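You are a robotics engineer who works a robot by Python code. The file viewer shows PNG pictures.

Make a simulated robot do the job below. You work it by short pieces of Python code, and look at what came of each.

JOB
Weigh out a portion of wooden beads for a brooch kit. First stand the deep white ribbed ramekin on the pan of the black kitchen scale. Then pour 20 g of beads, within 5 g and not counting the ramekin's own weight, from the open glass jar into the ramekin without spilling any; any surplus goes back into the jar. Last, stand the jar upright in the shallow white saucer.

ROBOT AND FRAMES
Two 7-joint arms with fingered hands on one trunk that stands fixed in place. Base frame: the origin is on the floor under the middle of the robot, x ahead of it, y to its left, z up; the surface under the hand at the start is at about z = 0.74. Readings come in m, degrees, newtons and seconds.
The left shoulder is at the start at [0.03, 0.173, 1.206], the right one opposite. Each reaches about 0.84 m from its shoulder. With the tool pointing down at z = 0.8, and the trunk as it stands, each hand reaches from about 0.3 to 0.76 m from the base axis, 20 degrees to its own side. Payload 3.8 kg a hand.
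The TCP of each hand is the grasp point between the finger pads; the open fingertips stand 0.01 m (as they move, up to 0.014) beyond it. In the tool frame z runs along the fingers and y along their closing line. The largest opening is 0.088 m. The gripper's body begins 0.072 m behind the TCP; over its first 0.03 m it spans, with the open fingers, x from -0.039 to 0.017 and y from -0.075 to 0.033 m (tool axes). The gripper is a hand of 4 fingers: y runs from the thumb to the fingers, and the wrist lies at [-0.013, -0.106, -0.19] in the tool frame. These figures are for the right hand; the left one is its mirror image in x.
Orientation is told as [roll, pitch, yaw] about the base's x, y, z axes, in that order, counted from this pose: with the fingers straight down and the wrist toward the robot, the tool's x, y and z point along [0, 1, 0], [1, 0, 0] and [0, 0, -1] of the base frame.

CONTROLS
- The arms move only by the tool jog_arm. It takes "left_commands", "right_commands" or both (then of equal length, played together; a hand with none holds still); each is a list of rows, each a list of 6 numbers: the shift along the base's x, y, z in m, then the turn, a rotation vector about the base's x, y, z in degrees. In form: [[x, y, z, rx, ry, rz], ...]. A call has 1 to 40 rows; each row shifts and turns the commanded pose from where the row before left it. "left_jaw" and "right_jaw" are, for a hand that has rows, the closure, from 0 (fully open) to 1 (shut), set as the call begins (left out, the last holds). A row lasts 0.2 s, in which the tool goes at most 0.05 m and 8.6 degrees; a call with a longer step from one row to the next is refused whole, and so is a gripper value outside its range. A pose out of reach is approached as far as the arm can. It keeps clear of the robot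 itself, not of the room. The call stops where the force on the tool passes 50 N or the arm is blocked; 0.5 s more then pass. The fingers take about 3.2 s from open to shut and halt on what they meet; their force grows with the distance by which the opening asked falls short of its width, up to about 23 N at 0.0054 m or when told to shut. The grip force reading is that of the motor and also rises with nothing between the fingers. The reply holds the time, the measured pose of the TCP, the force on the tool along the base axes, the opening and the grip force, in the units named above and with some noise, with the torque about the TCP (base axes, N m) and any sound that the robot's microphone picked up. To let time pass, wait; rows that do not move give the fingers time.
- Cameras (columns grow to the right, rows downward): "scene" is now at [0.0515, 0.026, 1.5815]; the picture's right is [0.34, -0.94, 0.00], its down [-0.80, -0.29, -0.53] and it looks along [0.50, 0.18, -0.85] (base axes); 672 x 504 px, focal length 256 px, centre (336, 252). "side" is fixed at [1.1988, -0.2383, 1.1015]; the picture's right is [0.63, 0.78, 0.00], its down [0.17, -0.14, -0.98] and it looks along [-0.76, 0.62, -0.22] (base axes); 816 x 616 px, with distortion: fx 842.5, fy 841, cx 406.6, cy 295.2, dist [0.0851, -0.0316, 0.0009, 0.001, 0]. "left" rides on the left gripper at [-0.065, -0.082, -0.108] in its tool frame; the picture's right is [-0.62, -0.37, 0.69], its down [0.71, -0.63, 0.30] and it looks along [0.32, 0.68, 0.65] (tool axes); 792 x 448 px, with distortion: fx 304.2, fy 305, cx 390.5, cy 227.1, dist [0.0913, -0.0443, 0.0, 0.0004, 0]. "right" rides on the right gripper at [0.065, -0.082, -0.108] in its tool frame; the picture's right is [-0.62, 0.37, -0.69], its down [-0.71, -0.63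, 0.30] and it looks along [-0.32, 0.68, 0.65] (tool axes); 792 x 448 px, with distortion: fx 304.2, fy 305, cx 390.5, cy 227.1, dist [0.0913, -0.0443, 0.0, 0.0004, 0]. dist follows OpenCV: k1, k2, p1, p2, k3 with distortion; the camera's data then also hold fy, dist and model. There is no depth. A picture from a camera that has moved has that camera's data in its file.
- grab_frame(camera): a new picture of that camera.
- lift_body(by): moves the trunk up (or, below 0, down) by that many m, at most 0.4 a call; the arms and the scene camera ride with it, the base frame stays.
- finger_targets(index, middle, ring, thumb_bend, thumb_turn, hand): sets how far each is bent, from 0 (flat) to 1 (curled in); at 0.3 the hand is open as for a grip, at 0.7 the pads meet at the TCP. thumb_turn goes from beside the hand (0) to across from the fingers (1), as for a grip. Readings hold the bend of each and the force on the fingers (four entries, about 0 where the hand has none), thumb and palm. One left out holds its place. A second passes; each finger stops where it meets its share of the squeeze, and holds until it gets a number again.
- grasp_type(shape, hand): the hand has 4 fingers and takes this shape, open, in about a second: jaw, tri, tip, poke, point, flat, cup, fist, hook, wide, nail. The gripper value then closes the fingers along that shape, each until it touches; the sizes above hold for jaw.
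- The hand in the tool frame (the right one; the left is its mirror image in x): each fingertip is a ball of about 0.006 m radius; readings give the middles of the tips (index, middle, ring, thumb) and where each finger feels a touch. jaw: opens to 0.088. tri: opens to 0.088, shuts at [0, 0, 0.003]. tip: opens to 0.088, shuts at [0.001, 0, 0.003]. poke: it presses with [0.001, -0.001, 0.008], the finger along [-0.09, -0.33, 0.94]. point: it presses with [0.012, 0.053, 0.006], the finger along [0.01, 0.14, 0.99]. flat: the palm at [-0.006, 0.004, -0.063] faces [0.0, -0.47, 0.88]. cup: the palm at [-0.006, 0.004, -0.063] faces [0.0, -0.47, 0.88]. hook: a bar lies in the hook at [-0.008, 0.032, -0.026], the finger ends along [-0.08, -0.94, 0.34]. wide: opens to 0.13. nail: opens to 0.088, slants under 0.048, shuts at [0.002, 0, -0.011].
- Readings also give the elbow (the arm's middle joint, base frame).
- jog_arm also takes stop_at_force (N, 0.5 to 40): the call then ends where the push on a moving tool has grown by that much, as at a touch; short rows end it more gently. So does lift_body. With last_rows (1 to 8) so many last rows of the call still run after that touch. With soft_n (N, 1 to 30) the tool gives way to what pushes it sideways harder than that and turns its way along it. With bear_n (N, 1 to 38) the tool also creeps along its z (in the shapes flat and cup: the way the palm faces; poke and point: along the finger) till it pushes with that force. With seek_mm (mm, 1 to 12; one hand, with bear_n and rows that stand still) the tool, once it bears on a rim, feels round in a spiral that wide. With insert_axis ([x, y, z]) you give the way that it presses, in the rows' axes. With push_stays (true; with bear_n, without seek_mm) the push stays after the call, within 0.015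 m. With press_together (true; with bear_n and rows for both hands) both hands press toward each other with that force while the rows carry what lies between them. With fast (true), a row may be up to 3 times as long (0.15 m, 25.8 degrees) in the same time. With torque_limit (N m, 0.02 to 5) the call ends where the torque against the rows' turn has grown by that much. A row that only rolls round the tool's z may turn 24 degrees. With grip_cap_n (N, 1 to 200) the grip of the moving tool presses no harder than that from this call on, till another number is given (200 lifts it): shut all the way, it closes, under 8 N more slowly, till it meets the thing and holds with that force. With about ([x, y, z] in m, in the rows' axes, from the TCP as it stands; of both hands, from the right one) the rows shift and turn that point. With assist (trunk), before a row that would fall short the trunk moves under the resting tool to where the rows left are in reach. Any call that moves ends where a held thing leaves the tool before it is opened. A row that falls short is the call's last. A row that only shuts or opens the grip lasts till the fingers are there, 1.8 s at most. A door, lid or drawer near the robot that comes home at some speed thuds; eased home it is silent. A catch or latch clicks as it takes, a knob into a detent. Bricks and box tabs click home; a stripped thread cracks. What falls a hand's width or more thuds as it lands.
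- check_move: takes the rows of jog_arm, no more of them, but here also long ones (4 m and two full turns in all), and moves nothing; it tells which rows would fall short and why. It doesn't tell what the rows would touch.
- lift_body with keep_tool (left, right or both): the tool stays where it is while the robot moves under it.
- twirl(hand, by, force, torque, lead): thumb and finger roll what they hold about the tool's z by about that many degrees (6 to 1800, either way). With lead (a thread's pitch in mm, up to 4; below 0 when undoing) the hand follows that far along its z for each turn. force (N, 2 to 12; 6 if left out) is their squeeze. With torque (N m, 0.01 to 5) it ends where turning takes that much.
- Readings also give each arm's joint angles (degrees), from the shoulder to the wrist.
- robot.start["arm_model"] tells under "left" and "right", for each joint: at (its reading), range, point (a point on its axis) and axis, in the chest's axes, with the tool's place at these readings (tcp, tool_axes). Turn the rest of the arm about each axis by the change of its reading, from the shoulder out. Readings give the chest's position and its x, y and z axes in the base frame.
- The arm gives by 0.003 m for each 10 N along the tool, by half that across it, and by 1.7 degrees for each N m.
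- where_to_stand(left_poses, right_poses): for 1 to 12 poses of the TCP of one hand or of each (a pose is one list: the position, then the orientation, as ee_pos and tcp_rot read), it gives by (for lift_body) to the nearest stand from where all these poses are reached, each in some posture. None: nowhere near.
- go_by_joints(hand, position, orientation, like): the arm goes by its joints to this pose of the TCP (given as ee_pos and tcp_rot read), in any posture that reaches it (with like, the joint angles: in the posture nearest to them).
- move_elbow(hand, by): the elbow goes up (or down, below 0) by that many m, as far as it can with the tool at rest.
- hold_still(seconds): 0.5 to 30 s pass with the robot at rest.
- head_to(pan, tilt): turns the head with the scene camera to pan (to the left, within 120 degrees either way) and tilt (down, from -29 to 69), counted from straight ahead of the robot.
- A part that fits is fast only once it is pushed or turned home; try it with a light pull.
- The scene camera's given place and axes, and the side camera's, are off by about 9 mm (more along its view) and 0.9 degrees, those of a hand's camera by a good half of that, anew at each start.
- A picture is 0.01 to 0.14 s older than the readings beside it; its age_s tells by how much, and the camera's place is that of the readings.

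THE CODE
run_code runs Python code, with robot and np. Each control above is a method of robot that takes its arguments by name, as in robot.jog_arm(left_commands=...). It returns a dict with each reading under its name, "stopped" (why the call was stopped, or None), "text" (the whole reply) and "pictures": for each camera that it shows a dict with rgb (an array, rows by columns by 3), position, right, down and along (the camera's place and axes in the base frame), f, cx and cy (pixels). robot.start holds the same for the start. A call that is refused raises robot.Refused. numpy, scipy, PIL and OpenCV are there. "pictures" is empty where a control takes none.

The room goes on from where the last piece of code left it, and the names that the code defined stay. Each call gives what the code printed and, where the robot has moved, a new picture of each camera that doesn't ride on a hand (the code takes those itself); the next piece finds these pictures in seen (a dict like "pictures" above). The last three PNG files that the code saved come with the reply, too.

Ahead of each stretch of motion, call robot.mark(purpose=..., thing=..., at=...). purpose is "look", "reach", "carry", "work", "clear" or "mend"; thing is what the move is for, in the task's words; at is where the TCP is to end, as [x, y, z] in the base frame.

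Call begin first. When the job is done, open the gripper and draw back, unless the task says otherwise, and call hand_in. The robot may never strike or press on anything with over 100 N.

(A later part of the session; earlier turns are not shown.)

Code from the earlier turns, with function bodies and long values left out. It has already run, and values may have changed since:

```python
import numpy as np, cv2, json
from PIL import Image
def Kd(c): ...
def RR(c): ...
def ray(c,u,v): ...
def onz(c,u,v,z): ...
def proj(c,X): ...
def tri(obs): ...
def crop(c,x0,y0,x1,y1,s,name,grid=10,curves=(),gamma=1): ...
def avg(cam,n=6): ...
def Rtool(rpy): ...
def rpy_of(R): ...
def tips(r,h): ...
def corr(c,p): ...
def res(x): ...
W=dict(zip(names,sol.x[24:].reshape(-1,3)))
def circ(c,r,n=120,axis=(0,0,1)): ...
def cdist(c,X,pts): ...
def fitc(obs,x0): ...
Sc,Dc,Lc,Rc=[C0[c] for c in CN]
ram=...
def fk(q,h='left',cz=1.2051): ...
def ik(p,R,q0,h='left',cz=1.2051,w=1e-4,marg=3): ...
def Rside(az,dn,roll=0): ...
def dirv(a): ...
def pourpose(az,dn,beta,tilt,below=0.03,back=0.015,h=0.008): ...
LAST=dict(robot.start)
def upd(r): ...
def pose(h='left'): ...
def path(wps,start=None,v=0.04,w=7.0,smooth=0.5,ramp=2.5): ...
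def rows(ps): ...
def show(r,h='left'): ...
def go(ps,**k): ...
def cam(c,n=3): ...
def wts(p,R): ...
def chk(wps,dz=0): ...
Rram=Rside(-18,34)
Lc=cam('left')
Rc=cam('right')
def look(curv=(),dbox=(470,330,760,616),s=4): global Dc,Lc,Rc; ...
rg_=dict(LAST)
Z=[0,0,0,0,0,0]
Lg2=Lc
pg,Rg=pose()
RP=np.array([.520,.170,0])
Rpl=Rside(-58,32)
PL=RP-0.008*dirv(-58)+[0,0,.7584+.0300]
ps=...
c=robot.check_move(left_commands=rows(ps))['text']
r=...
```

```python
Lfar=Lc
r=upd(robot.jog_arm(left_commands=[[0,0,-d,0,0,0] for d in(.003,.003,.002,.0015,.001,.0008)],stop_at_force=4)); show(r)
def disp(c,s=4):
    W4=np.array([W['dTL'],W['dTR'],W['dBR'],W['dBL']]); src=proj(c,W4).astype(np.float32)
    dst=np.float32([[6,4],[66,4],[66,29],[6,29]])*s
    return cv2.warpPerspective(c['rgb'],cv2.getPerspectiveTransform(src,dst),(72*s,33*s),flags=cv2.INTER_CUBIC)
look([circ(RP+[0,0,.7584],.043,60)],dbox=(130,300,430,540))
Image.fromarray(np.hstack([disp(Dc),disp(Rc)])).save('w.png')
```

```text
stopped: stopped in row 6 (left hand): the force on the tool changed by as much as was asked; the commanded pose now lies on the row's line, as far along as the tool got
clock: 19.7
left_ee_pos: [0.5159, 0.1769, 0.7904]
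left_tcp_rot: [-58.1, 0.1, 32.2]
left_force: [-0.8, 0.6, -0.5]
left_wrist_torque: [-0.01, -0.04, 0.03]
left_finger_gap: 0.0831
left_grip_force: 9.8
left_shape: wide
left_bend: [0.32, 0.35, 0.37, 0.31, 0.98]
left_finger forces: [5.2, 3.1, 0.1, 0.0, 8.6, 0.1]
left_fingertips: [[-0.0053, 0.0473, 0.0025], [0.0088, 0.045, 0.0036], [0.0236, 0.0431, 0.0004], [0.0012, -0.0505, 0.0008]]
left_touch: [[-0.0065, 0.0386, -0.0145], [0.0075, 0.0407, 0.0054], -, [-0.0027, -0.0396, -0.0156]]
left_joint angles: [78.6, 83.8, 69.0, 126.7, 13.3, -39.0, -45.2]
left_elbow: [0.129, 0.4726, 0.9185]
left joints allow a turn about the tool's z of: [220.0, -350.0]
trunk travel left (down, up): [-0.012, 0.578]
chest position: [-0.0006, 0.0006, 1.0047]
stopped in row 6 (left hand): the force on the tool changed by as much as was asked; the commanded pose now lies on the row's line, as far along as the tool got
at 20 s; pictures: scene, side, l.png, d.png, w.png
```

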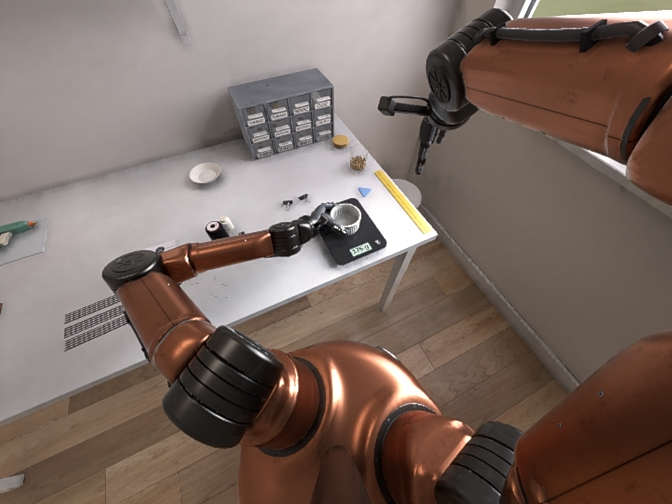

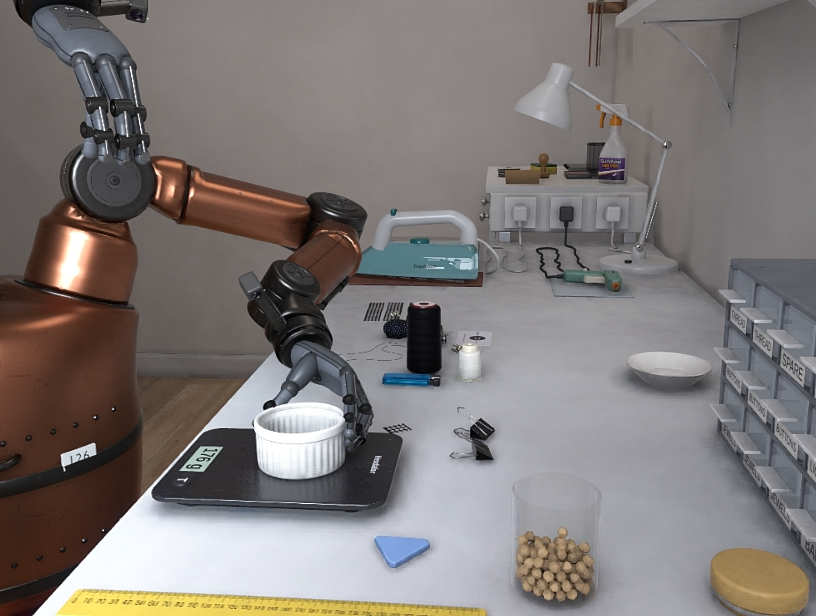

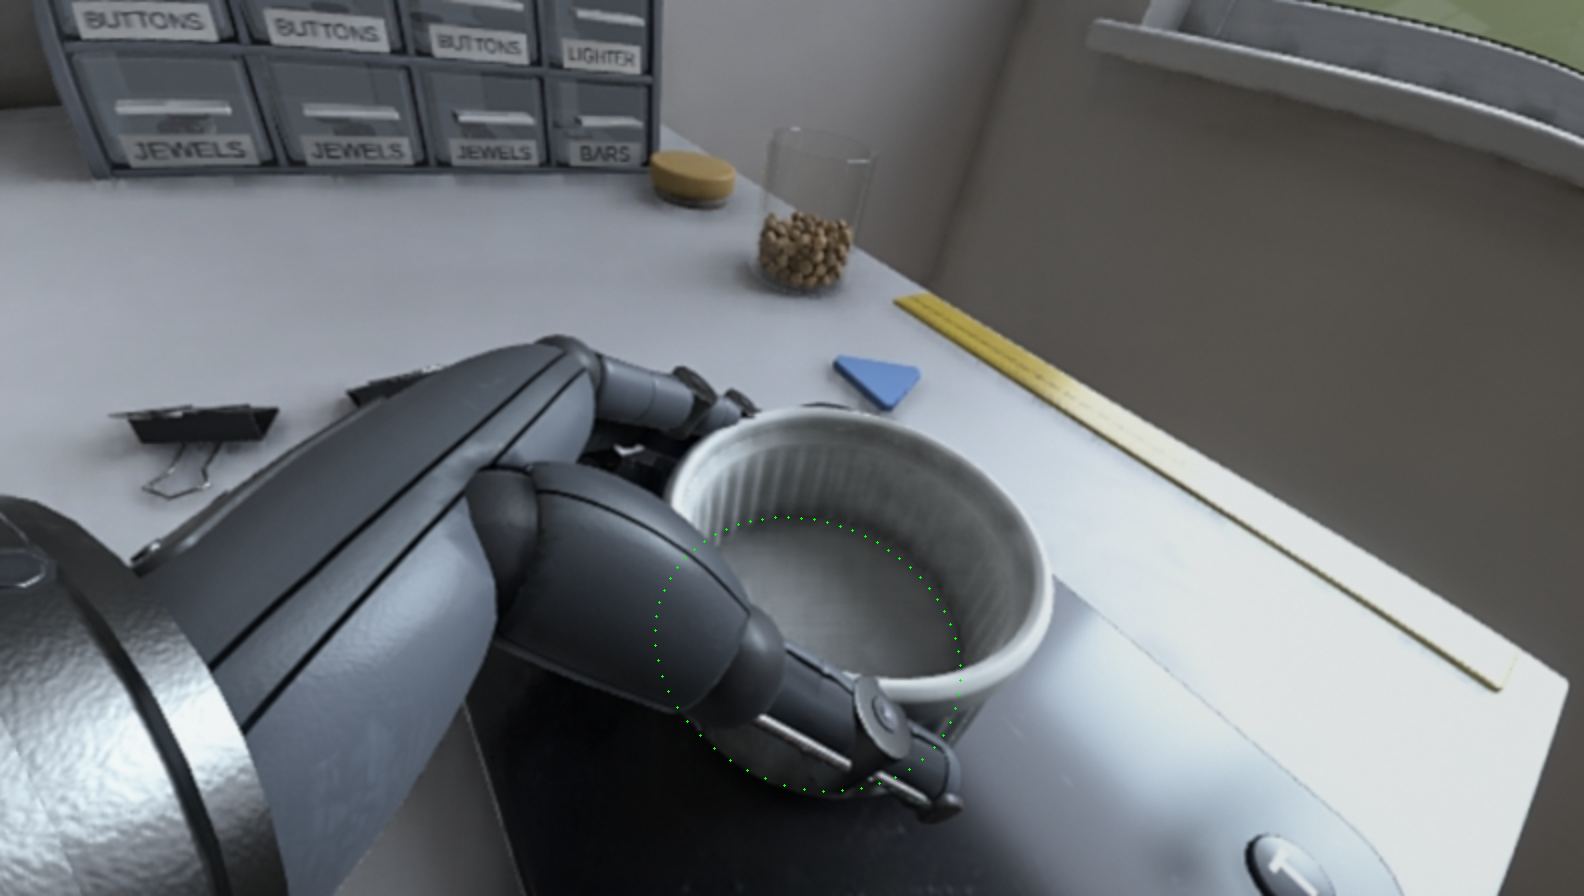

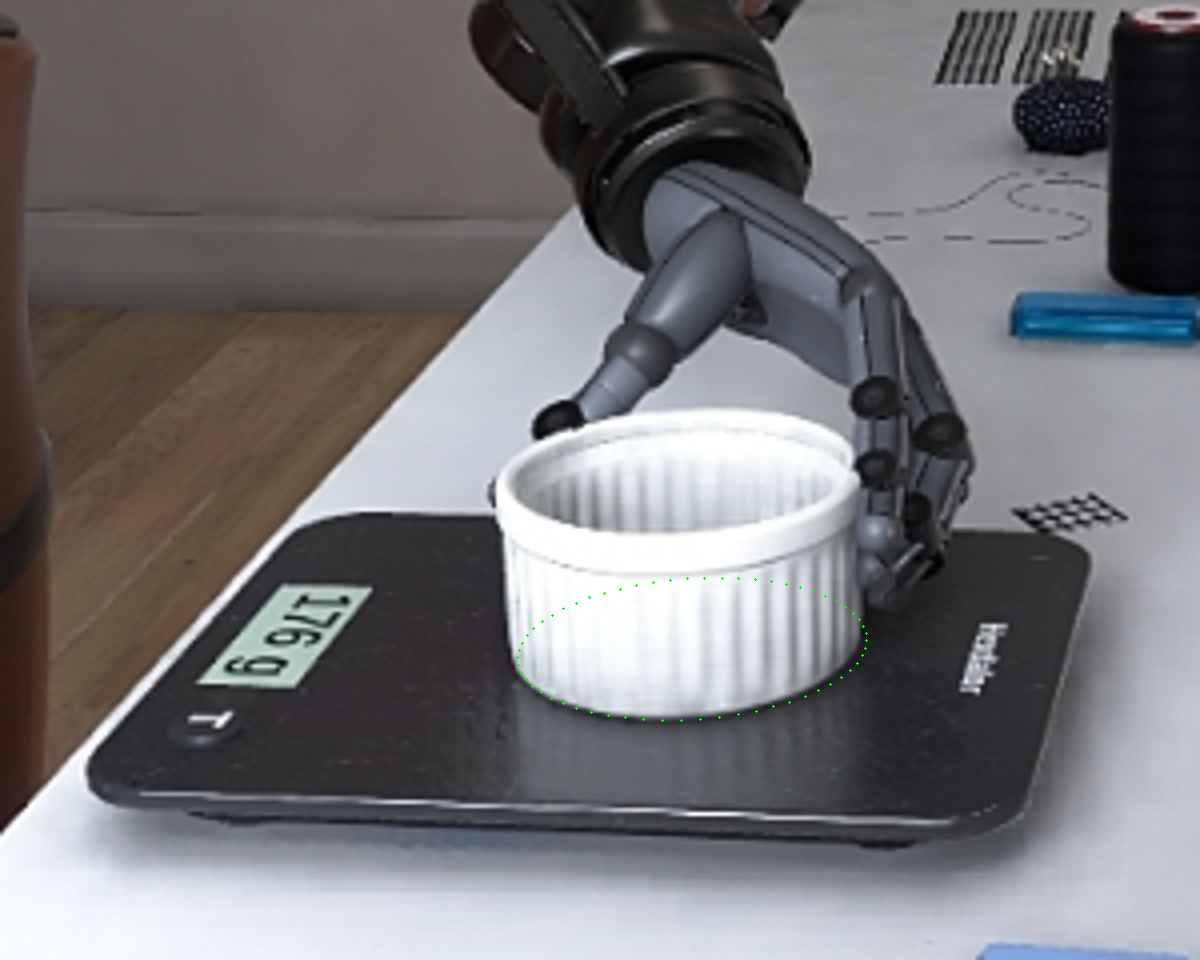

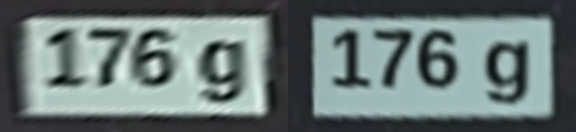

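```python
JC=np.array([.8072,.2150,0])
Rj=Rside(-38,24)
GJ=JC+0.002*dirv(-38)+[0,0,.792]
p,R=pose()
ps=path([(p-0.02*dirv(-58)+[0,0,.07],Rside(-58,31)),(GJ-0.10*dirv(-38)+[0,0,.055],Rj),(GJ-0.06*dirv(-38)+[0,0,.022],Rj)],v=0.032,smooth=0.6)
c=robot.check_move(left_commands=rows(ps+[(GJ,Rj)]))['text'];print(len(ps),c)
if c.startswith('every'):
    robot.mark(purpose="clear",thing="deep white ribbed ramekin",at=[float(x) for x in p])
    r=upd(robot.jog_arm(left_commands=[Z],left_jaw=0.12)); print(r['left_finger_gap'],r['left_finger forces'],r['left_fingertips'])
    if r['left_finger_gap']>0.105:
        robot.mark(purpose="reach",thing="open glass jar",at=[float(x) for x in GJ])
        r=go(ps); show(r)
jc=[circ(JC+[0,0,.82],.032,60),circ(JC+[0,0,.7414],.032,60)]
look(jc,dbox=(380,330,660,616))
Image.fromarray(np.hstack([disp(Dc),disp(Rc)])).save('w.png')
```

```text
15 every row is in reach
left fingertips at the last pose, as now bent (base frame): [[0.841, 0.248, 0.795], [0.836, 0.249, 0.782], [0.827, 0.253, 0.771], [0.777, 0.173, 0.79]]
0.1154 [0.0, 0.0, 0.0, 0.0, 0.0, 0.1] [[-0.0046, 0.0616, -0.0051], [0.0087, 0.0629, -0.0052], [0.0227, 0.0642, -0.0082], [0.0005, -0.0633, -0.0059]]
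stopped: None
clock: 24.3
left_ee_pos: [0.7614, 0.2485, 0.8132]
left_tcp_rot: [-65.8, 0.2, 51.8]
left_force: [-1.3, -0.4, 0.3]
left_wrist_torque: [-0.03, 0.0, -0.03]
left_finger_gap: 0.1155
left_grip_force: 0.1
left_shape: wide
left_bend: [0.21, 0.21, 0.19, 0.0, 1.0]
left_finger forces: [0.0, 0.0, 0.0, 0.1, 0.1, 0.0]
left_fingertips: [[-0.0046, 0.0616, -0.0051], [0.0087, 0.0629, -0.0052], [0.0227, 0.0642, -0.0082], [0.0005, -0.0633, -0.0059]]
left_joint angles: [47.7, 91.2, 76.2, 69.8, 15.5, -29.1, -39.9]
left_elbow: [0.2717, 0.3704, 0.918]
left joints allow a turn about the tool's z of: [70.0, -80.0]
trunk travel left (down, up): [-0.012, 0.578]
chest position: [-0.0005, 0.0006, 1.0047]
at 24 s; pictures: scene, side, l.png, d.png, w.png
```

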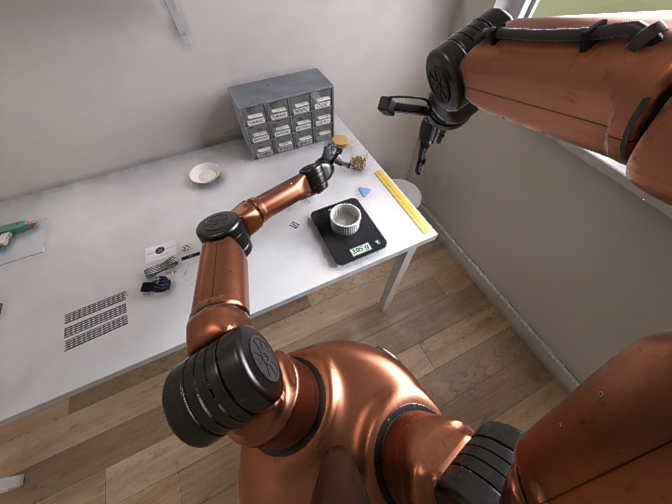

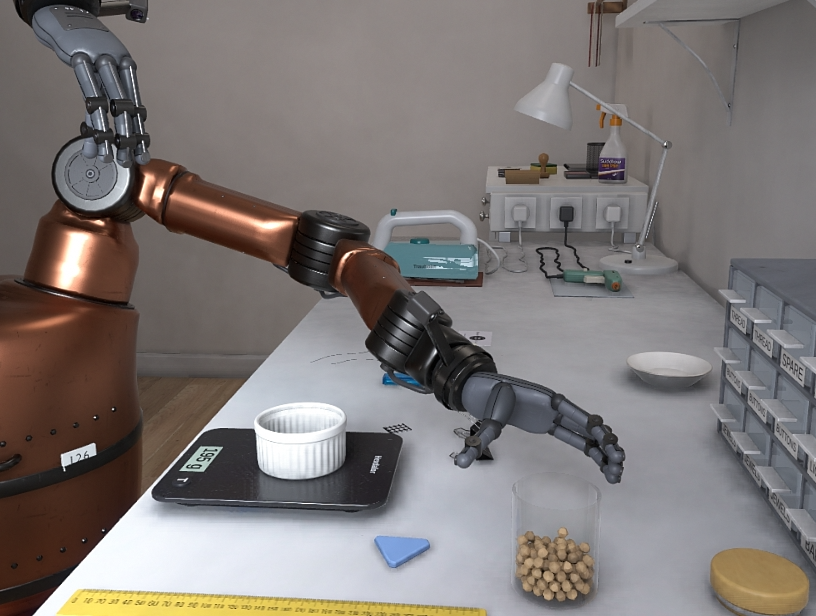

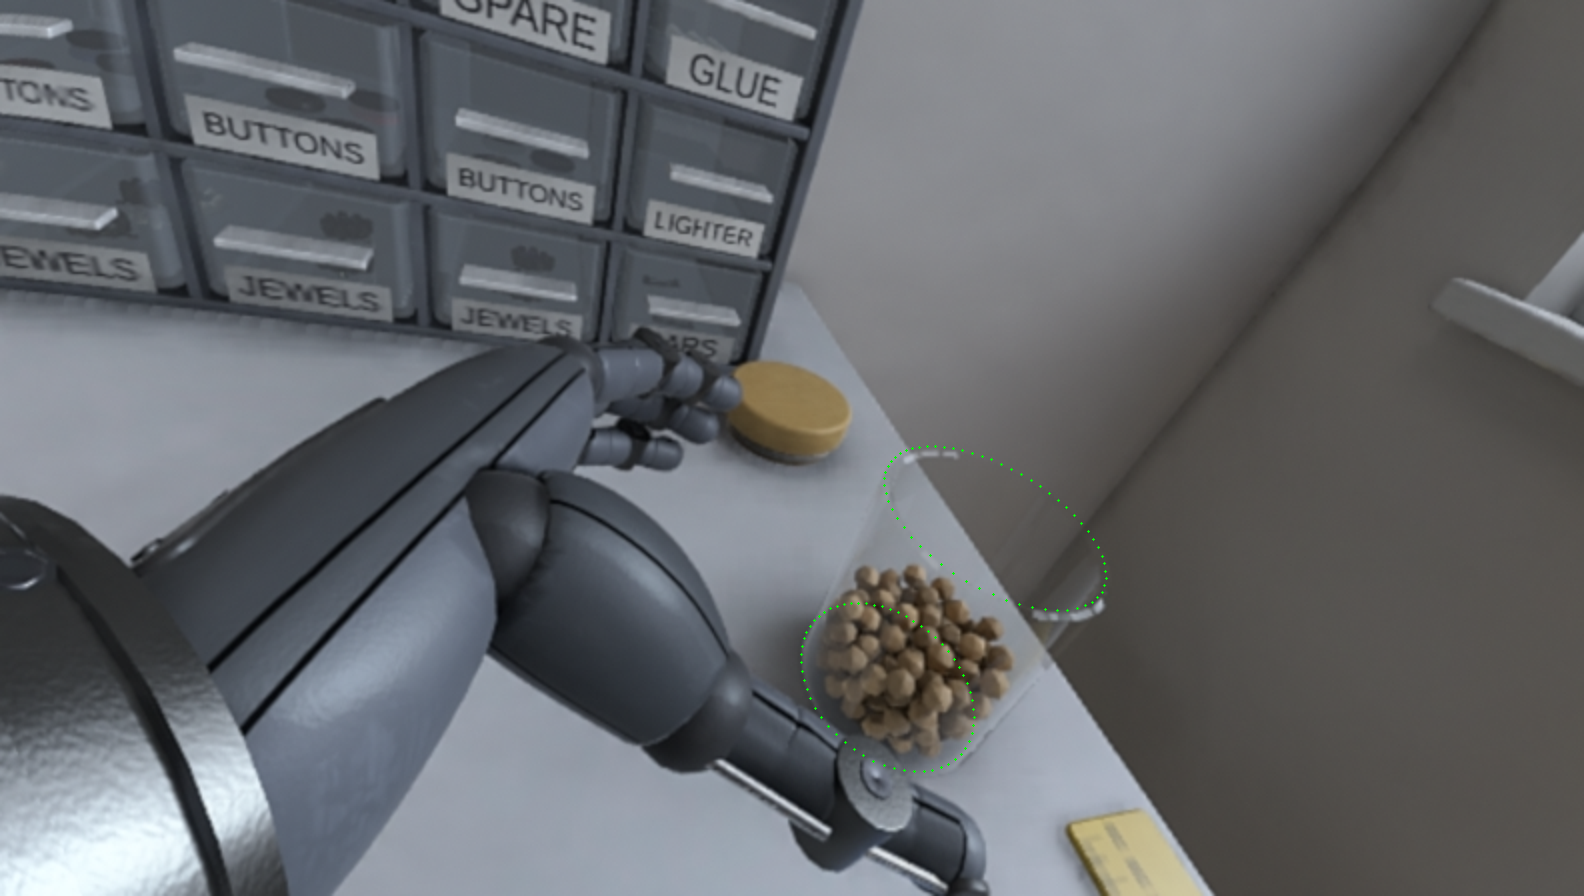

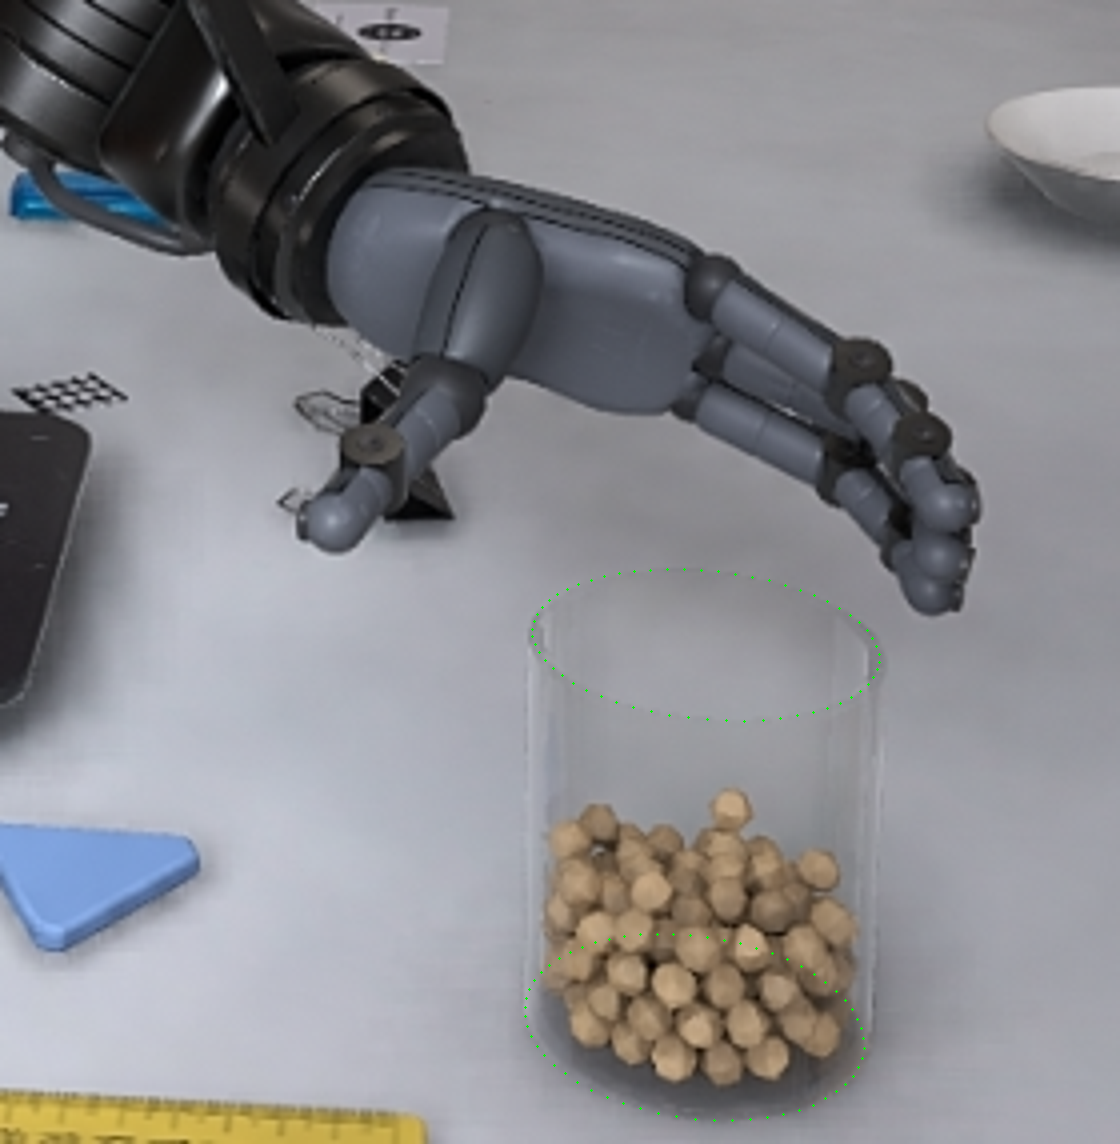

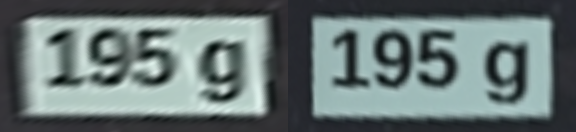

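```python
Lj=Lc; Dj=Dc; rj=dict(LAST)
print(proj(Dc,tips(LAST,'left'))-np.array([(615,455.3),(614.5,469),(612.6,476.3),(463.8,459.8)]))
print(proj(Dc,tips(rg_,'left'))[[0,3]]-np.array([(709,456.5),(584.8,481.3)]))
crop(Lc,390,210,570,400,7,'a.png',curves=jc,gamma=.8)
crop(Dc,240,390,360,490,10,'b.png')
crop(Rc,0,100,200,380,5,'c.png')
```

```text
[[-0.4745  3.118 ]
 [-0.8078  0.3373]
 [-0.5832  1.606 ]
 [-1.5605  2.0957]]
[[-2.2381  3.6863]
 [-3.1182  1.2002]]
at 24 s; pictures: a.png, b.png, c.png
```

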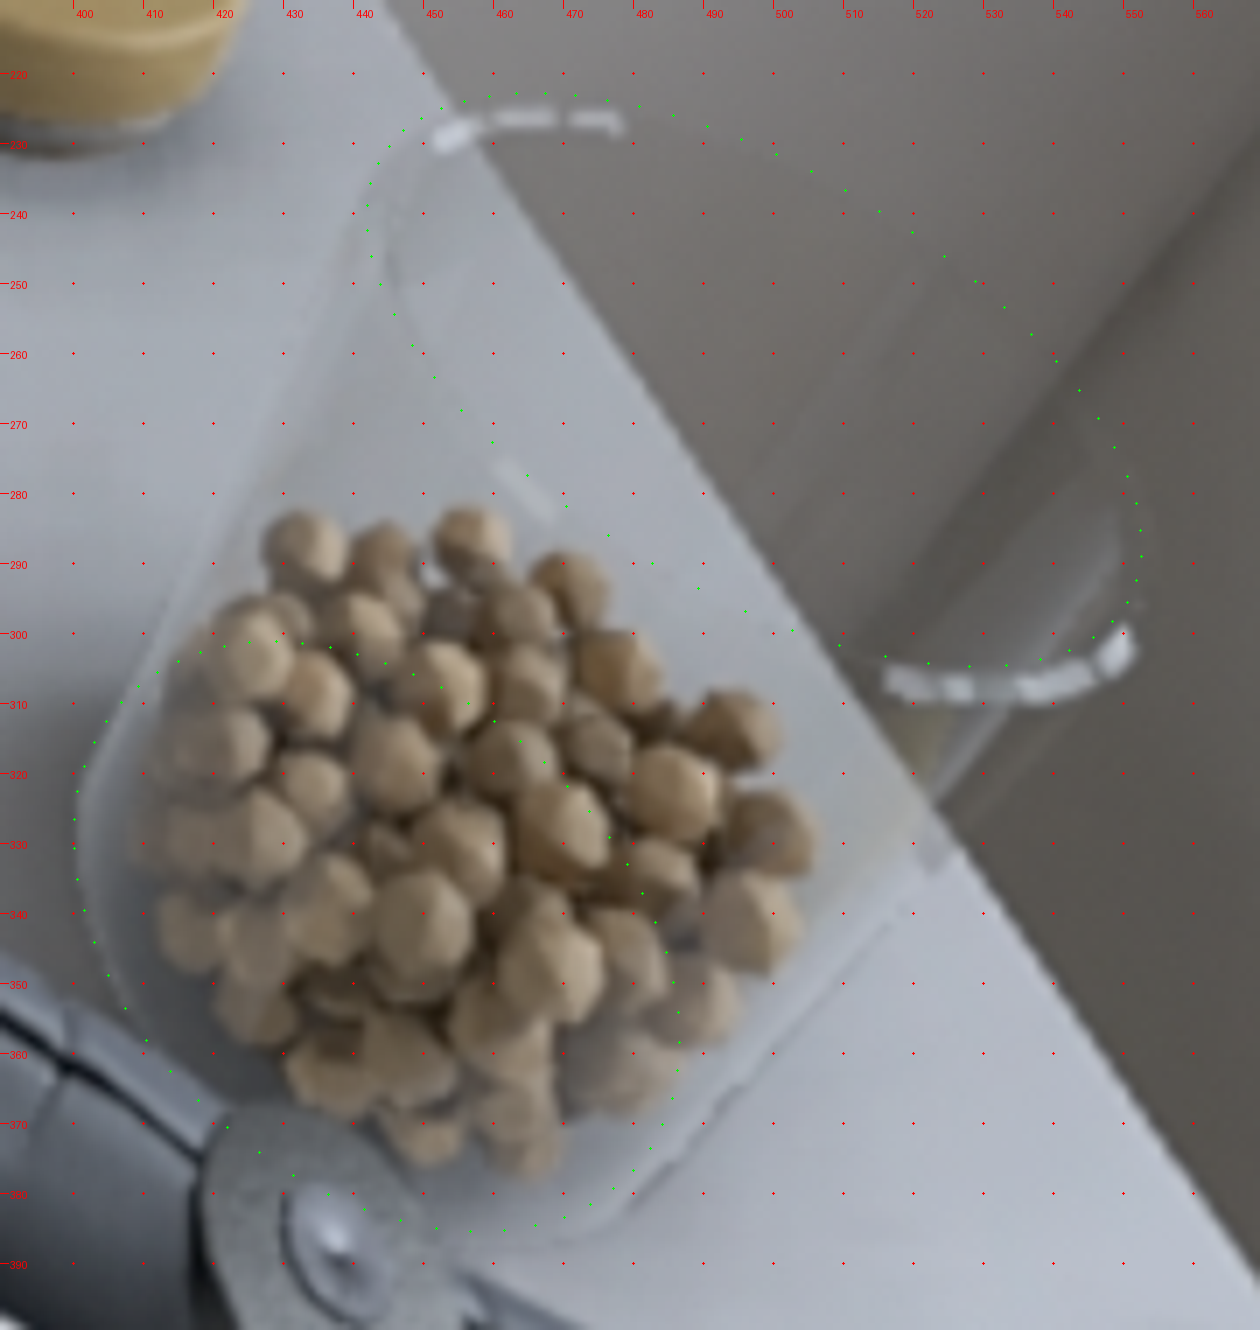

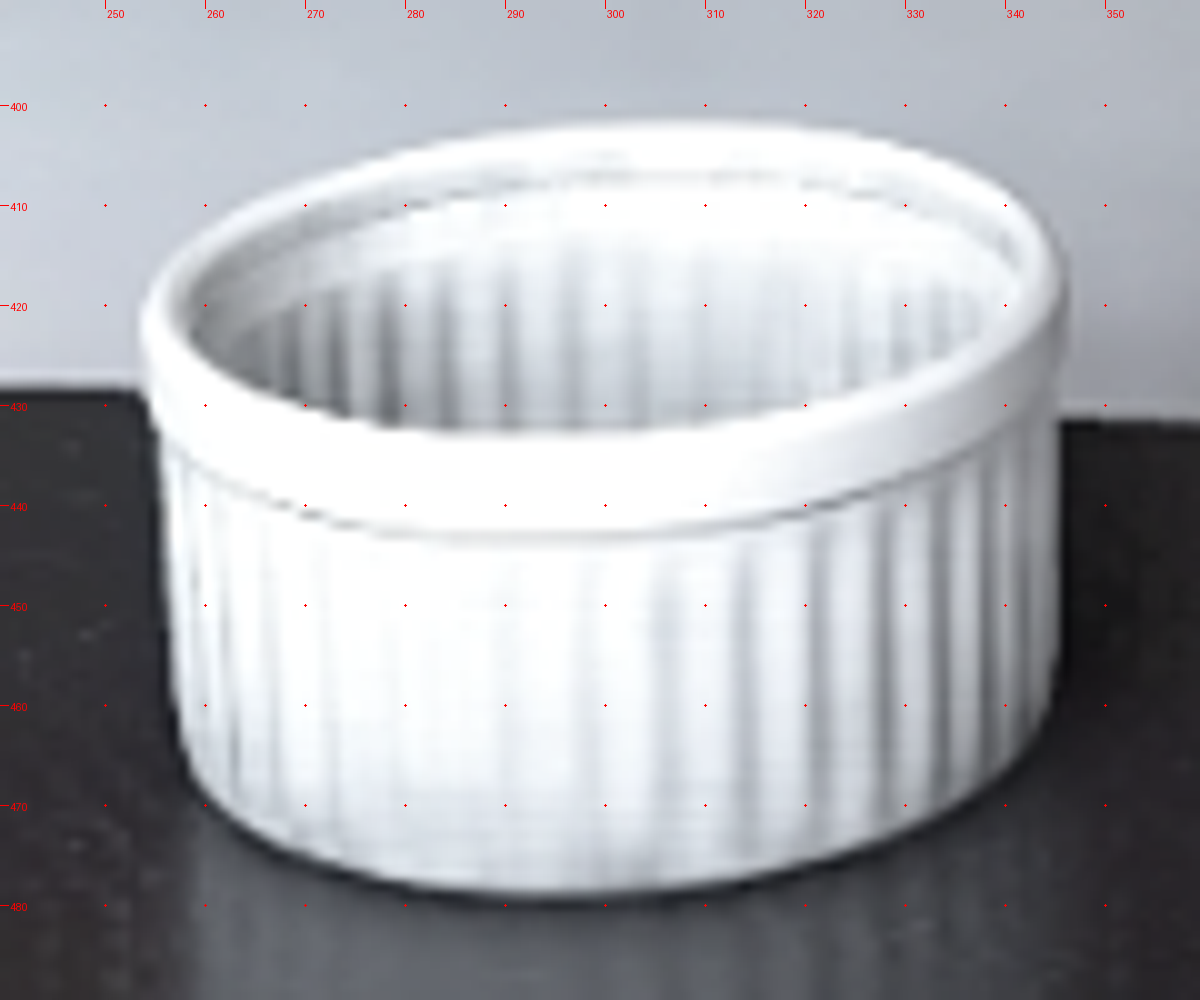

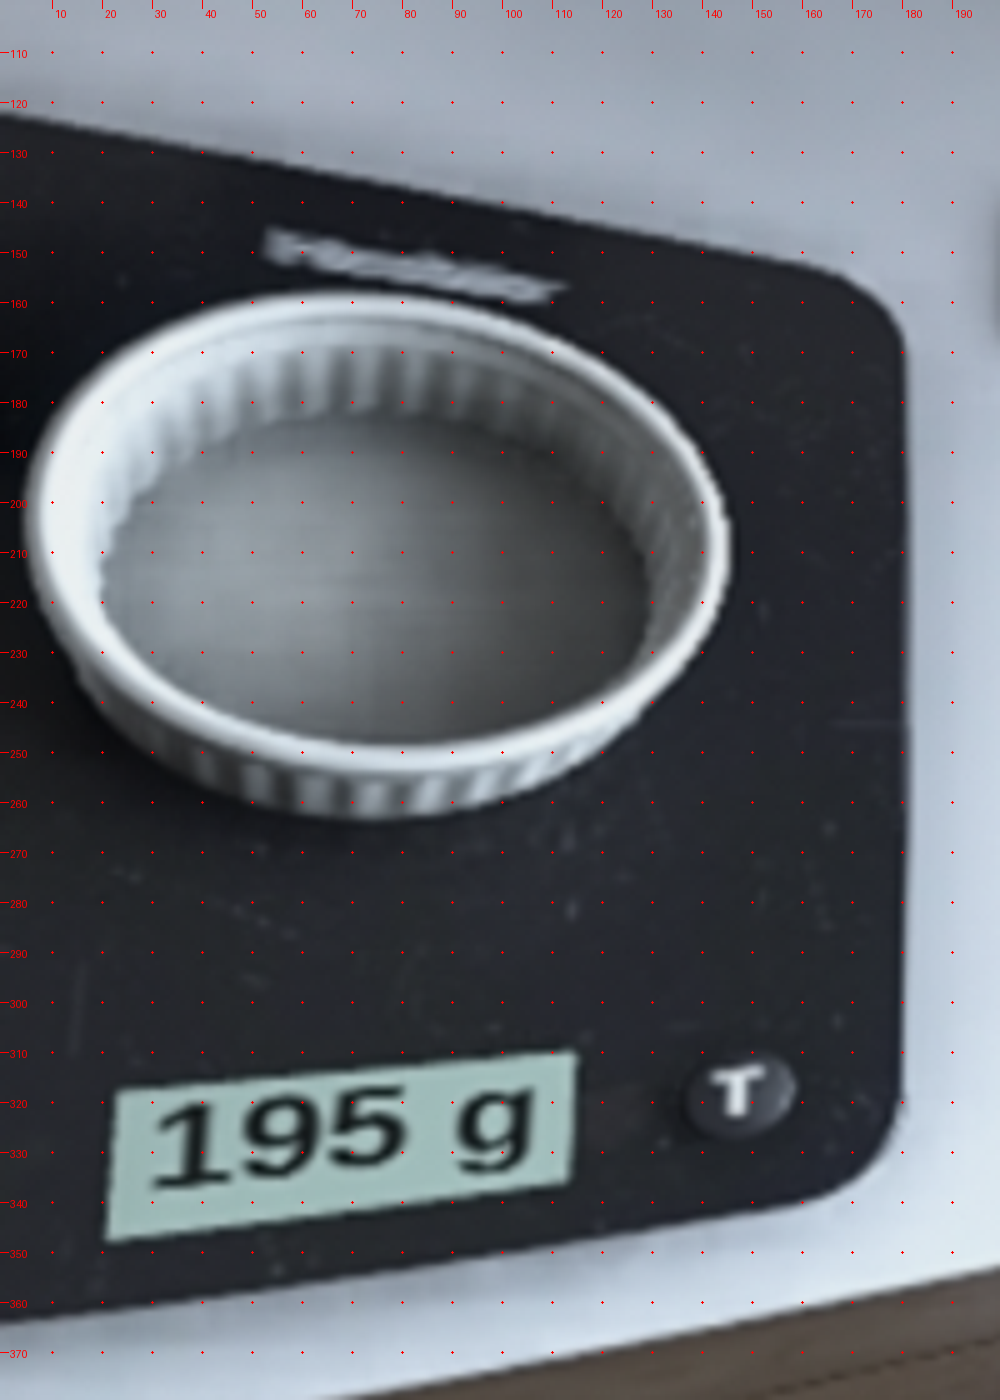

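```python
rm,e=fitc([(Dc,[(253.5,422.5),(262,412),(280,404.5),(305,401.5),(330,404),(343,411),(346.3,418)]),(Rc,[(4.5,202),(12,180),(35,163),(68,157.5),(100,163),(130,181),(145.5,209),(135,234),(110,249),(80,254),(45,248),(18,230)])],[.52,.17,.804,.045]);print('ramekin on scale',rm,e)
Rempty=Rc; Dempty=Dc
GJ=np.array([.8068,.2140,.791])+0.002*dirv(-38)
r=go(path([(GJ,Rj)],v=0.018),left_jaw=0.25)
print(r['stopped'],r['left_ee_pos'],r['left_finger_gap'],r['left_finger forces'])
if not r['stopped'] and max(r['left_finger forces'])<0.5:
    r=upd(robot.jog_arm(left_commands=[Z],left_jaw=1.0,grip_cap_n=14)); show(r)
look(jc,dbox=(400,380,660,616))
```

```text
ramekin on scale [0.5201 0.1684 0.8043 0.0451] 0.7391929312010992
None [0.8084, 0.2132, 0.7913] 0.0964 [0.1, 0.1, 0.0, 0.0, 0.0, 0.0]
stopped: None
clock: 28.5
left_ee_pos: [0.8082, 0.2136, 0.7915]
left_tcp_rot: [-66.1, -0.3, 52.1]
left_force: [-1.3, -1.0, 0.0]
left_mean force: [0.21, 0.26, 0.06]
left_wrist_torque: [0.08, -0.01, -0.02]
left_finger_gap: 0.0677
left_grip_force: 14.4
left_shape: wide
left_bend: [0.45, 0.46, 0.47, 0.33, 0.98]
left_finger forces: [3.6, 9.0, 1.7, 0.0, 14.5, 0.1]
left_fingertips: [[-0.0052, 0.0336, 0.0037], [0.009, 0.0333, 0.0042], [0.0225, 0.0327, 0.0002], [0.0002, -0.04, 0.0039]]
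left_touch: [[-0.0047, 0.0292, 0.0023], [0.0093, 0.0288, 0.0028], [0.0211, 0.0279, 0.0006], [-0.0024, -0.0348, -0.0134]]
left_joint angles: [34.2, 96.4, 75.9, 48.5, 13.2, -22.0, -38.5]
left_elbow: [0.3131, 0.2981, 0.9124]
left joints allow a turn about the tool's z of: [30.0, -50.0]
trunk travel left (down, up): [-0.012, 0.578]
chest position: [-0.0006, 0.0006, 1.0047]
at 29 s; pictures: scene, side, l.png, d.png
```

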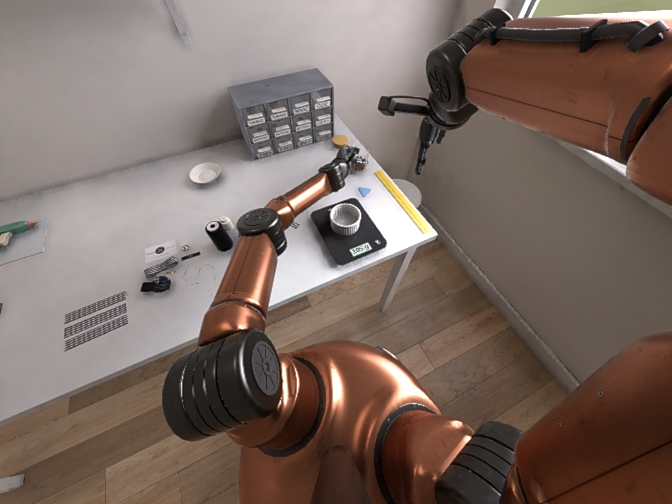

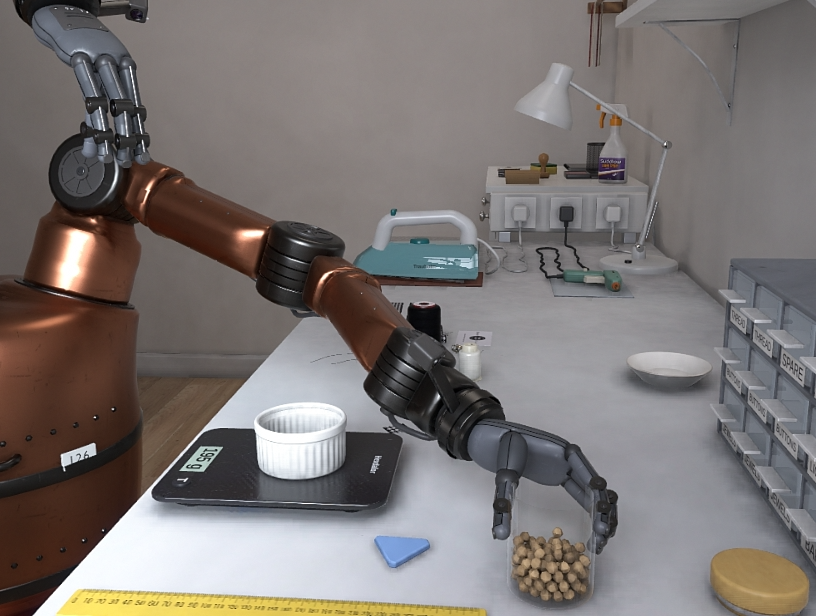

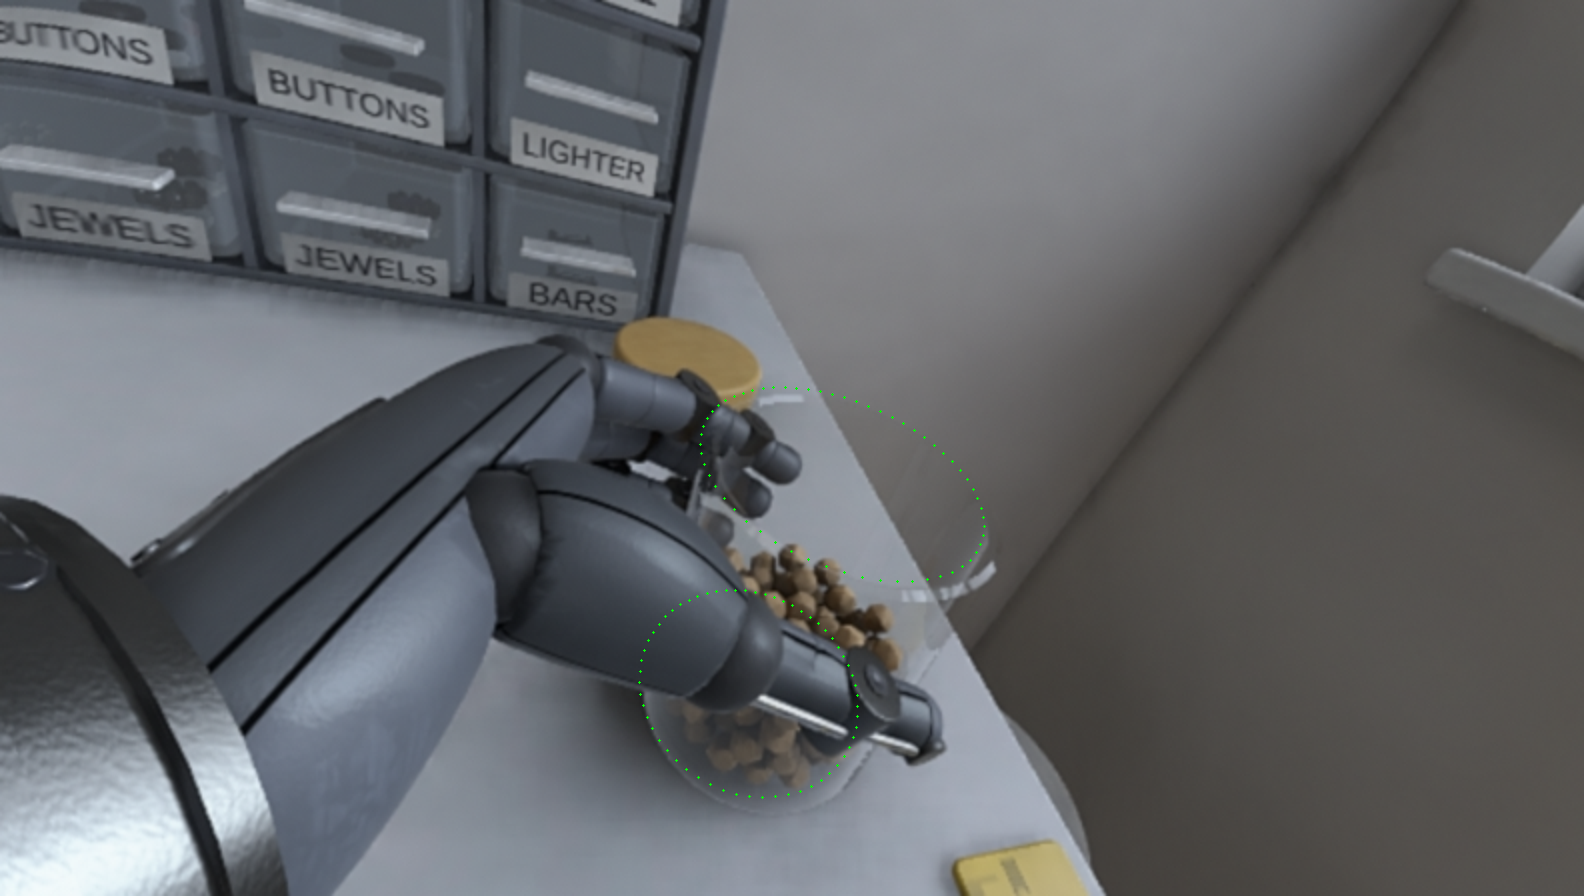

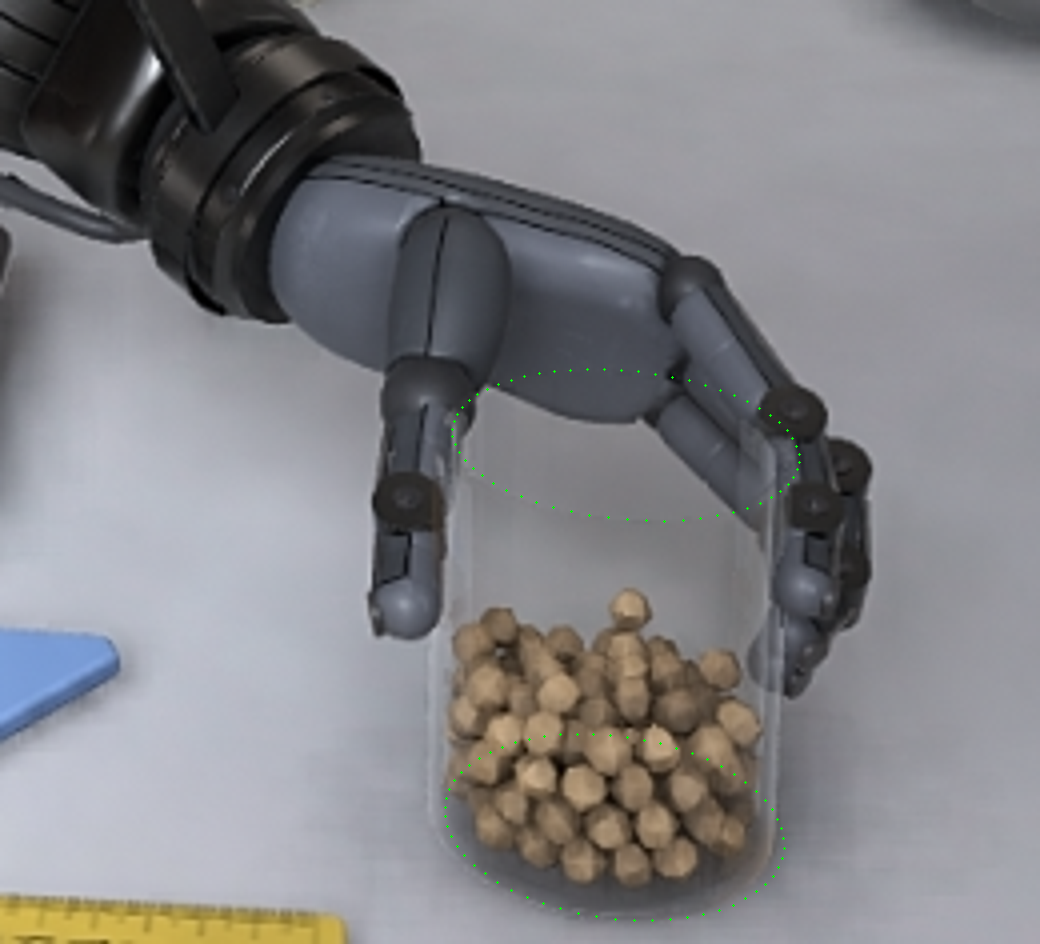

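```python
Lj2=Lc; pj,Rj2=pose()
robot.mark(purpose="carry",thing="open glass jar to the ramekin",at=[.53,.22,.83])
r=go(path([(pj+[-.006,.001,.04],Rj)],v=0.014)); show(r)
look(dbox=(400,340,660,590))
crop(Lj2,300,170,530,420,4,'a.png',gamma=.8); crop(Lc,300,170,530,420,4,'b.png',gamma=.8)
crop(Dc,480,400,630,580,7,'d.png')
```

```text
stopped: None
clock: 31.0
left_ee_pos: [0.802, 0.2151, 0.8328]
left_tcp_rot: [-66.1, -0.2, 52.1]
left_force: [-0.5, 0.8, -1.2]
left_wrist_torque: [-0.02, 0.01, 0.0]
left_finger_gap: 0.0661
left_grip_force: 13.8
left_shape: wide
left_bend: [0.46, 0.46, 0.47, 0.35, 0.99]
left_finger forces: [3.0, 7.4, 1.3, 0.0, 11.6, 0.0]
left_fingertips: [[-0.005, 0.0323, 0.0039], [0.009, 0.0333, 0.0042], [0.0225, 0.0327, 0.0002], [0.0016, -0.0413, 0.0022]]
left_touch: [[-0.0037, 0.0286, 0.0032], [0.0103, 0.0294, 0.0027], [0.0226, 0.0283, 0.0006], [0.0008, -0.0363, 0.0022]]
left_joint angles: [36.8, 91.8, 76.4, 57.0, 19.1, -27.4, -42.0]
left_elbow: [0.3089, 0.3244, 0.931]
left joints allow a turn about the tool's z of: [60.0, -50.0]
trunk travel left (down, up): [-0.012, 0.578]
chest position: [-0.0002, 0.0007, 1.0049]
at 31 s; pictures: scene, side, a.png, b.png, d.png
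```

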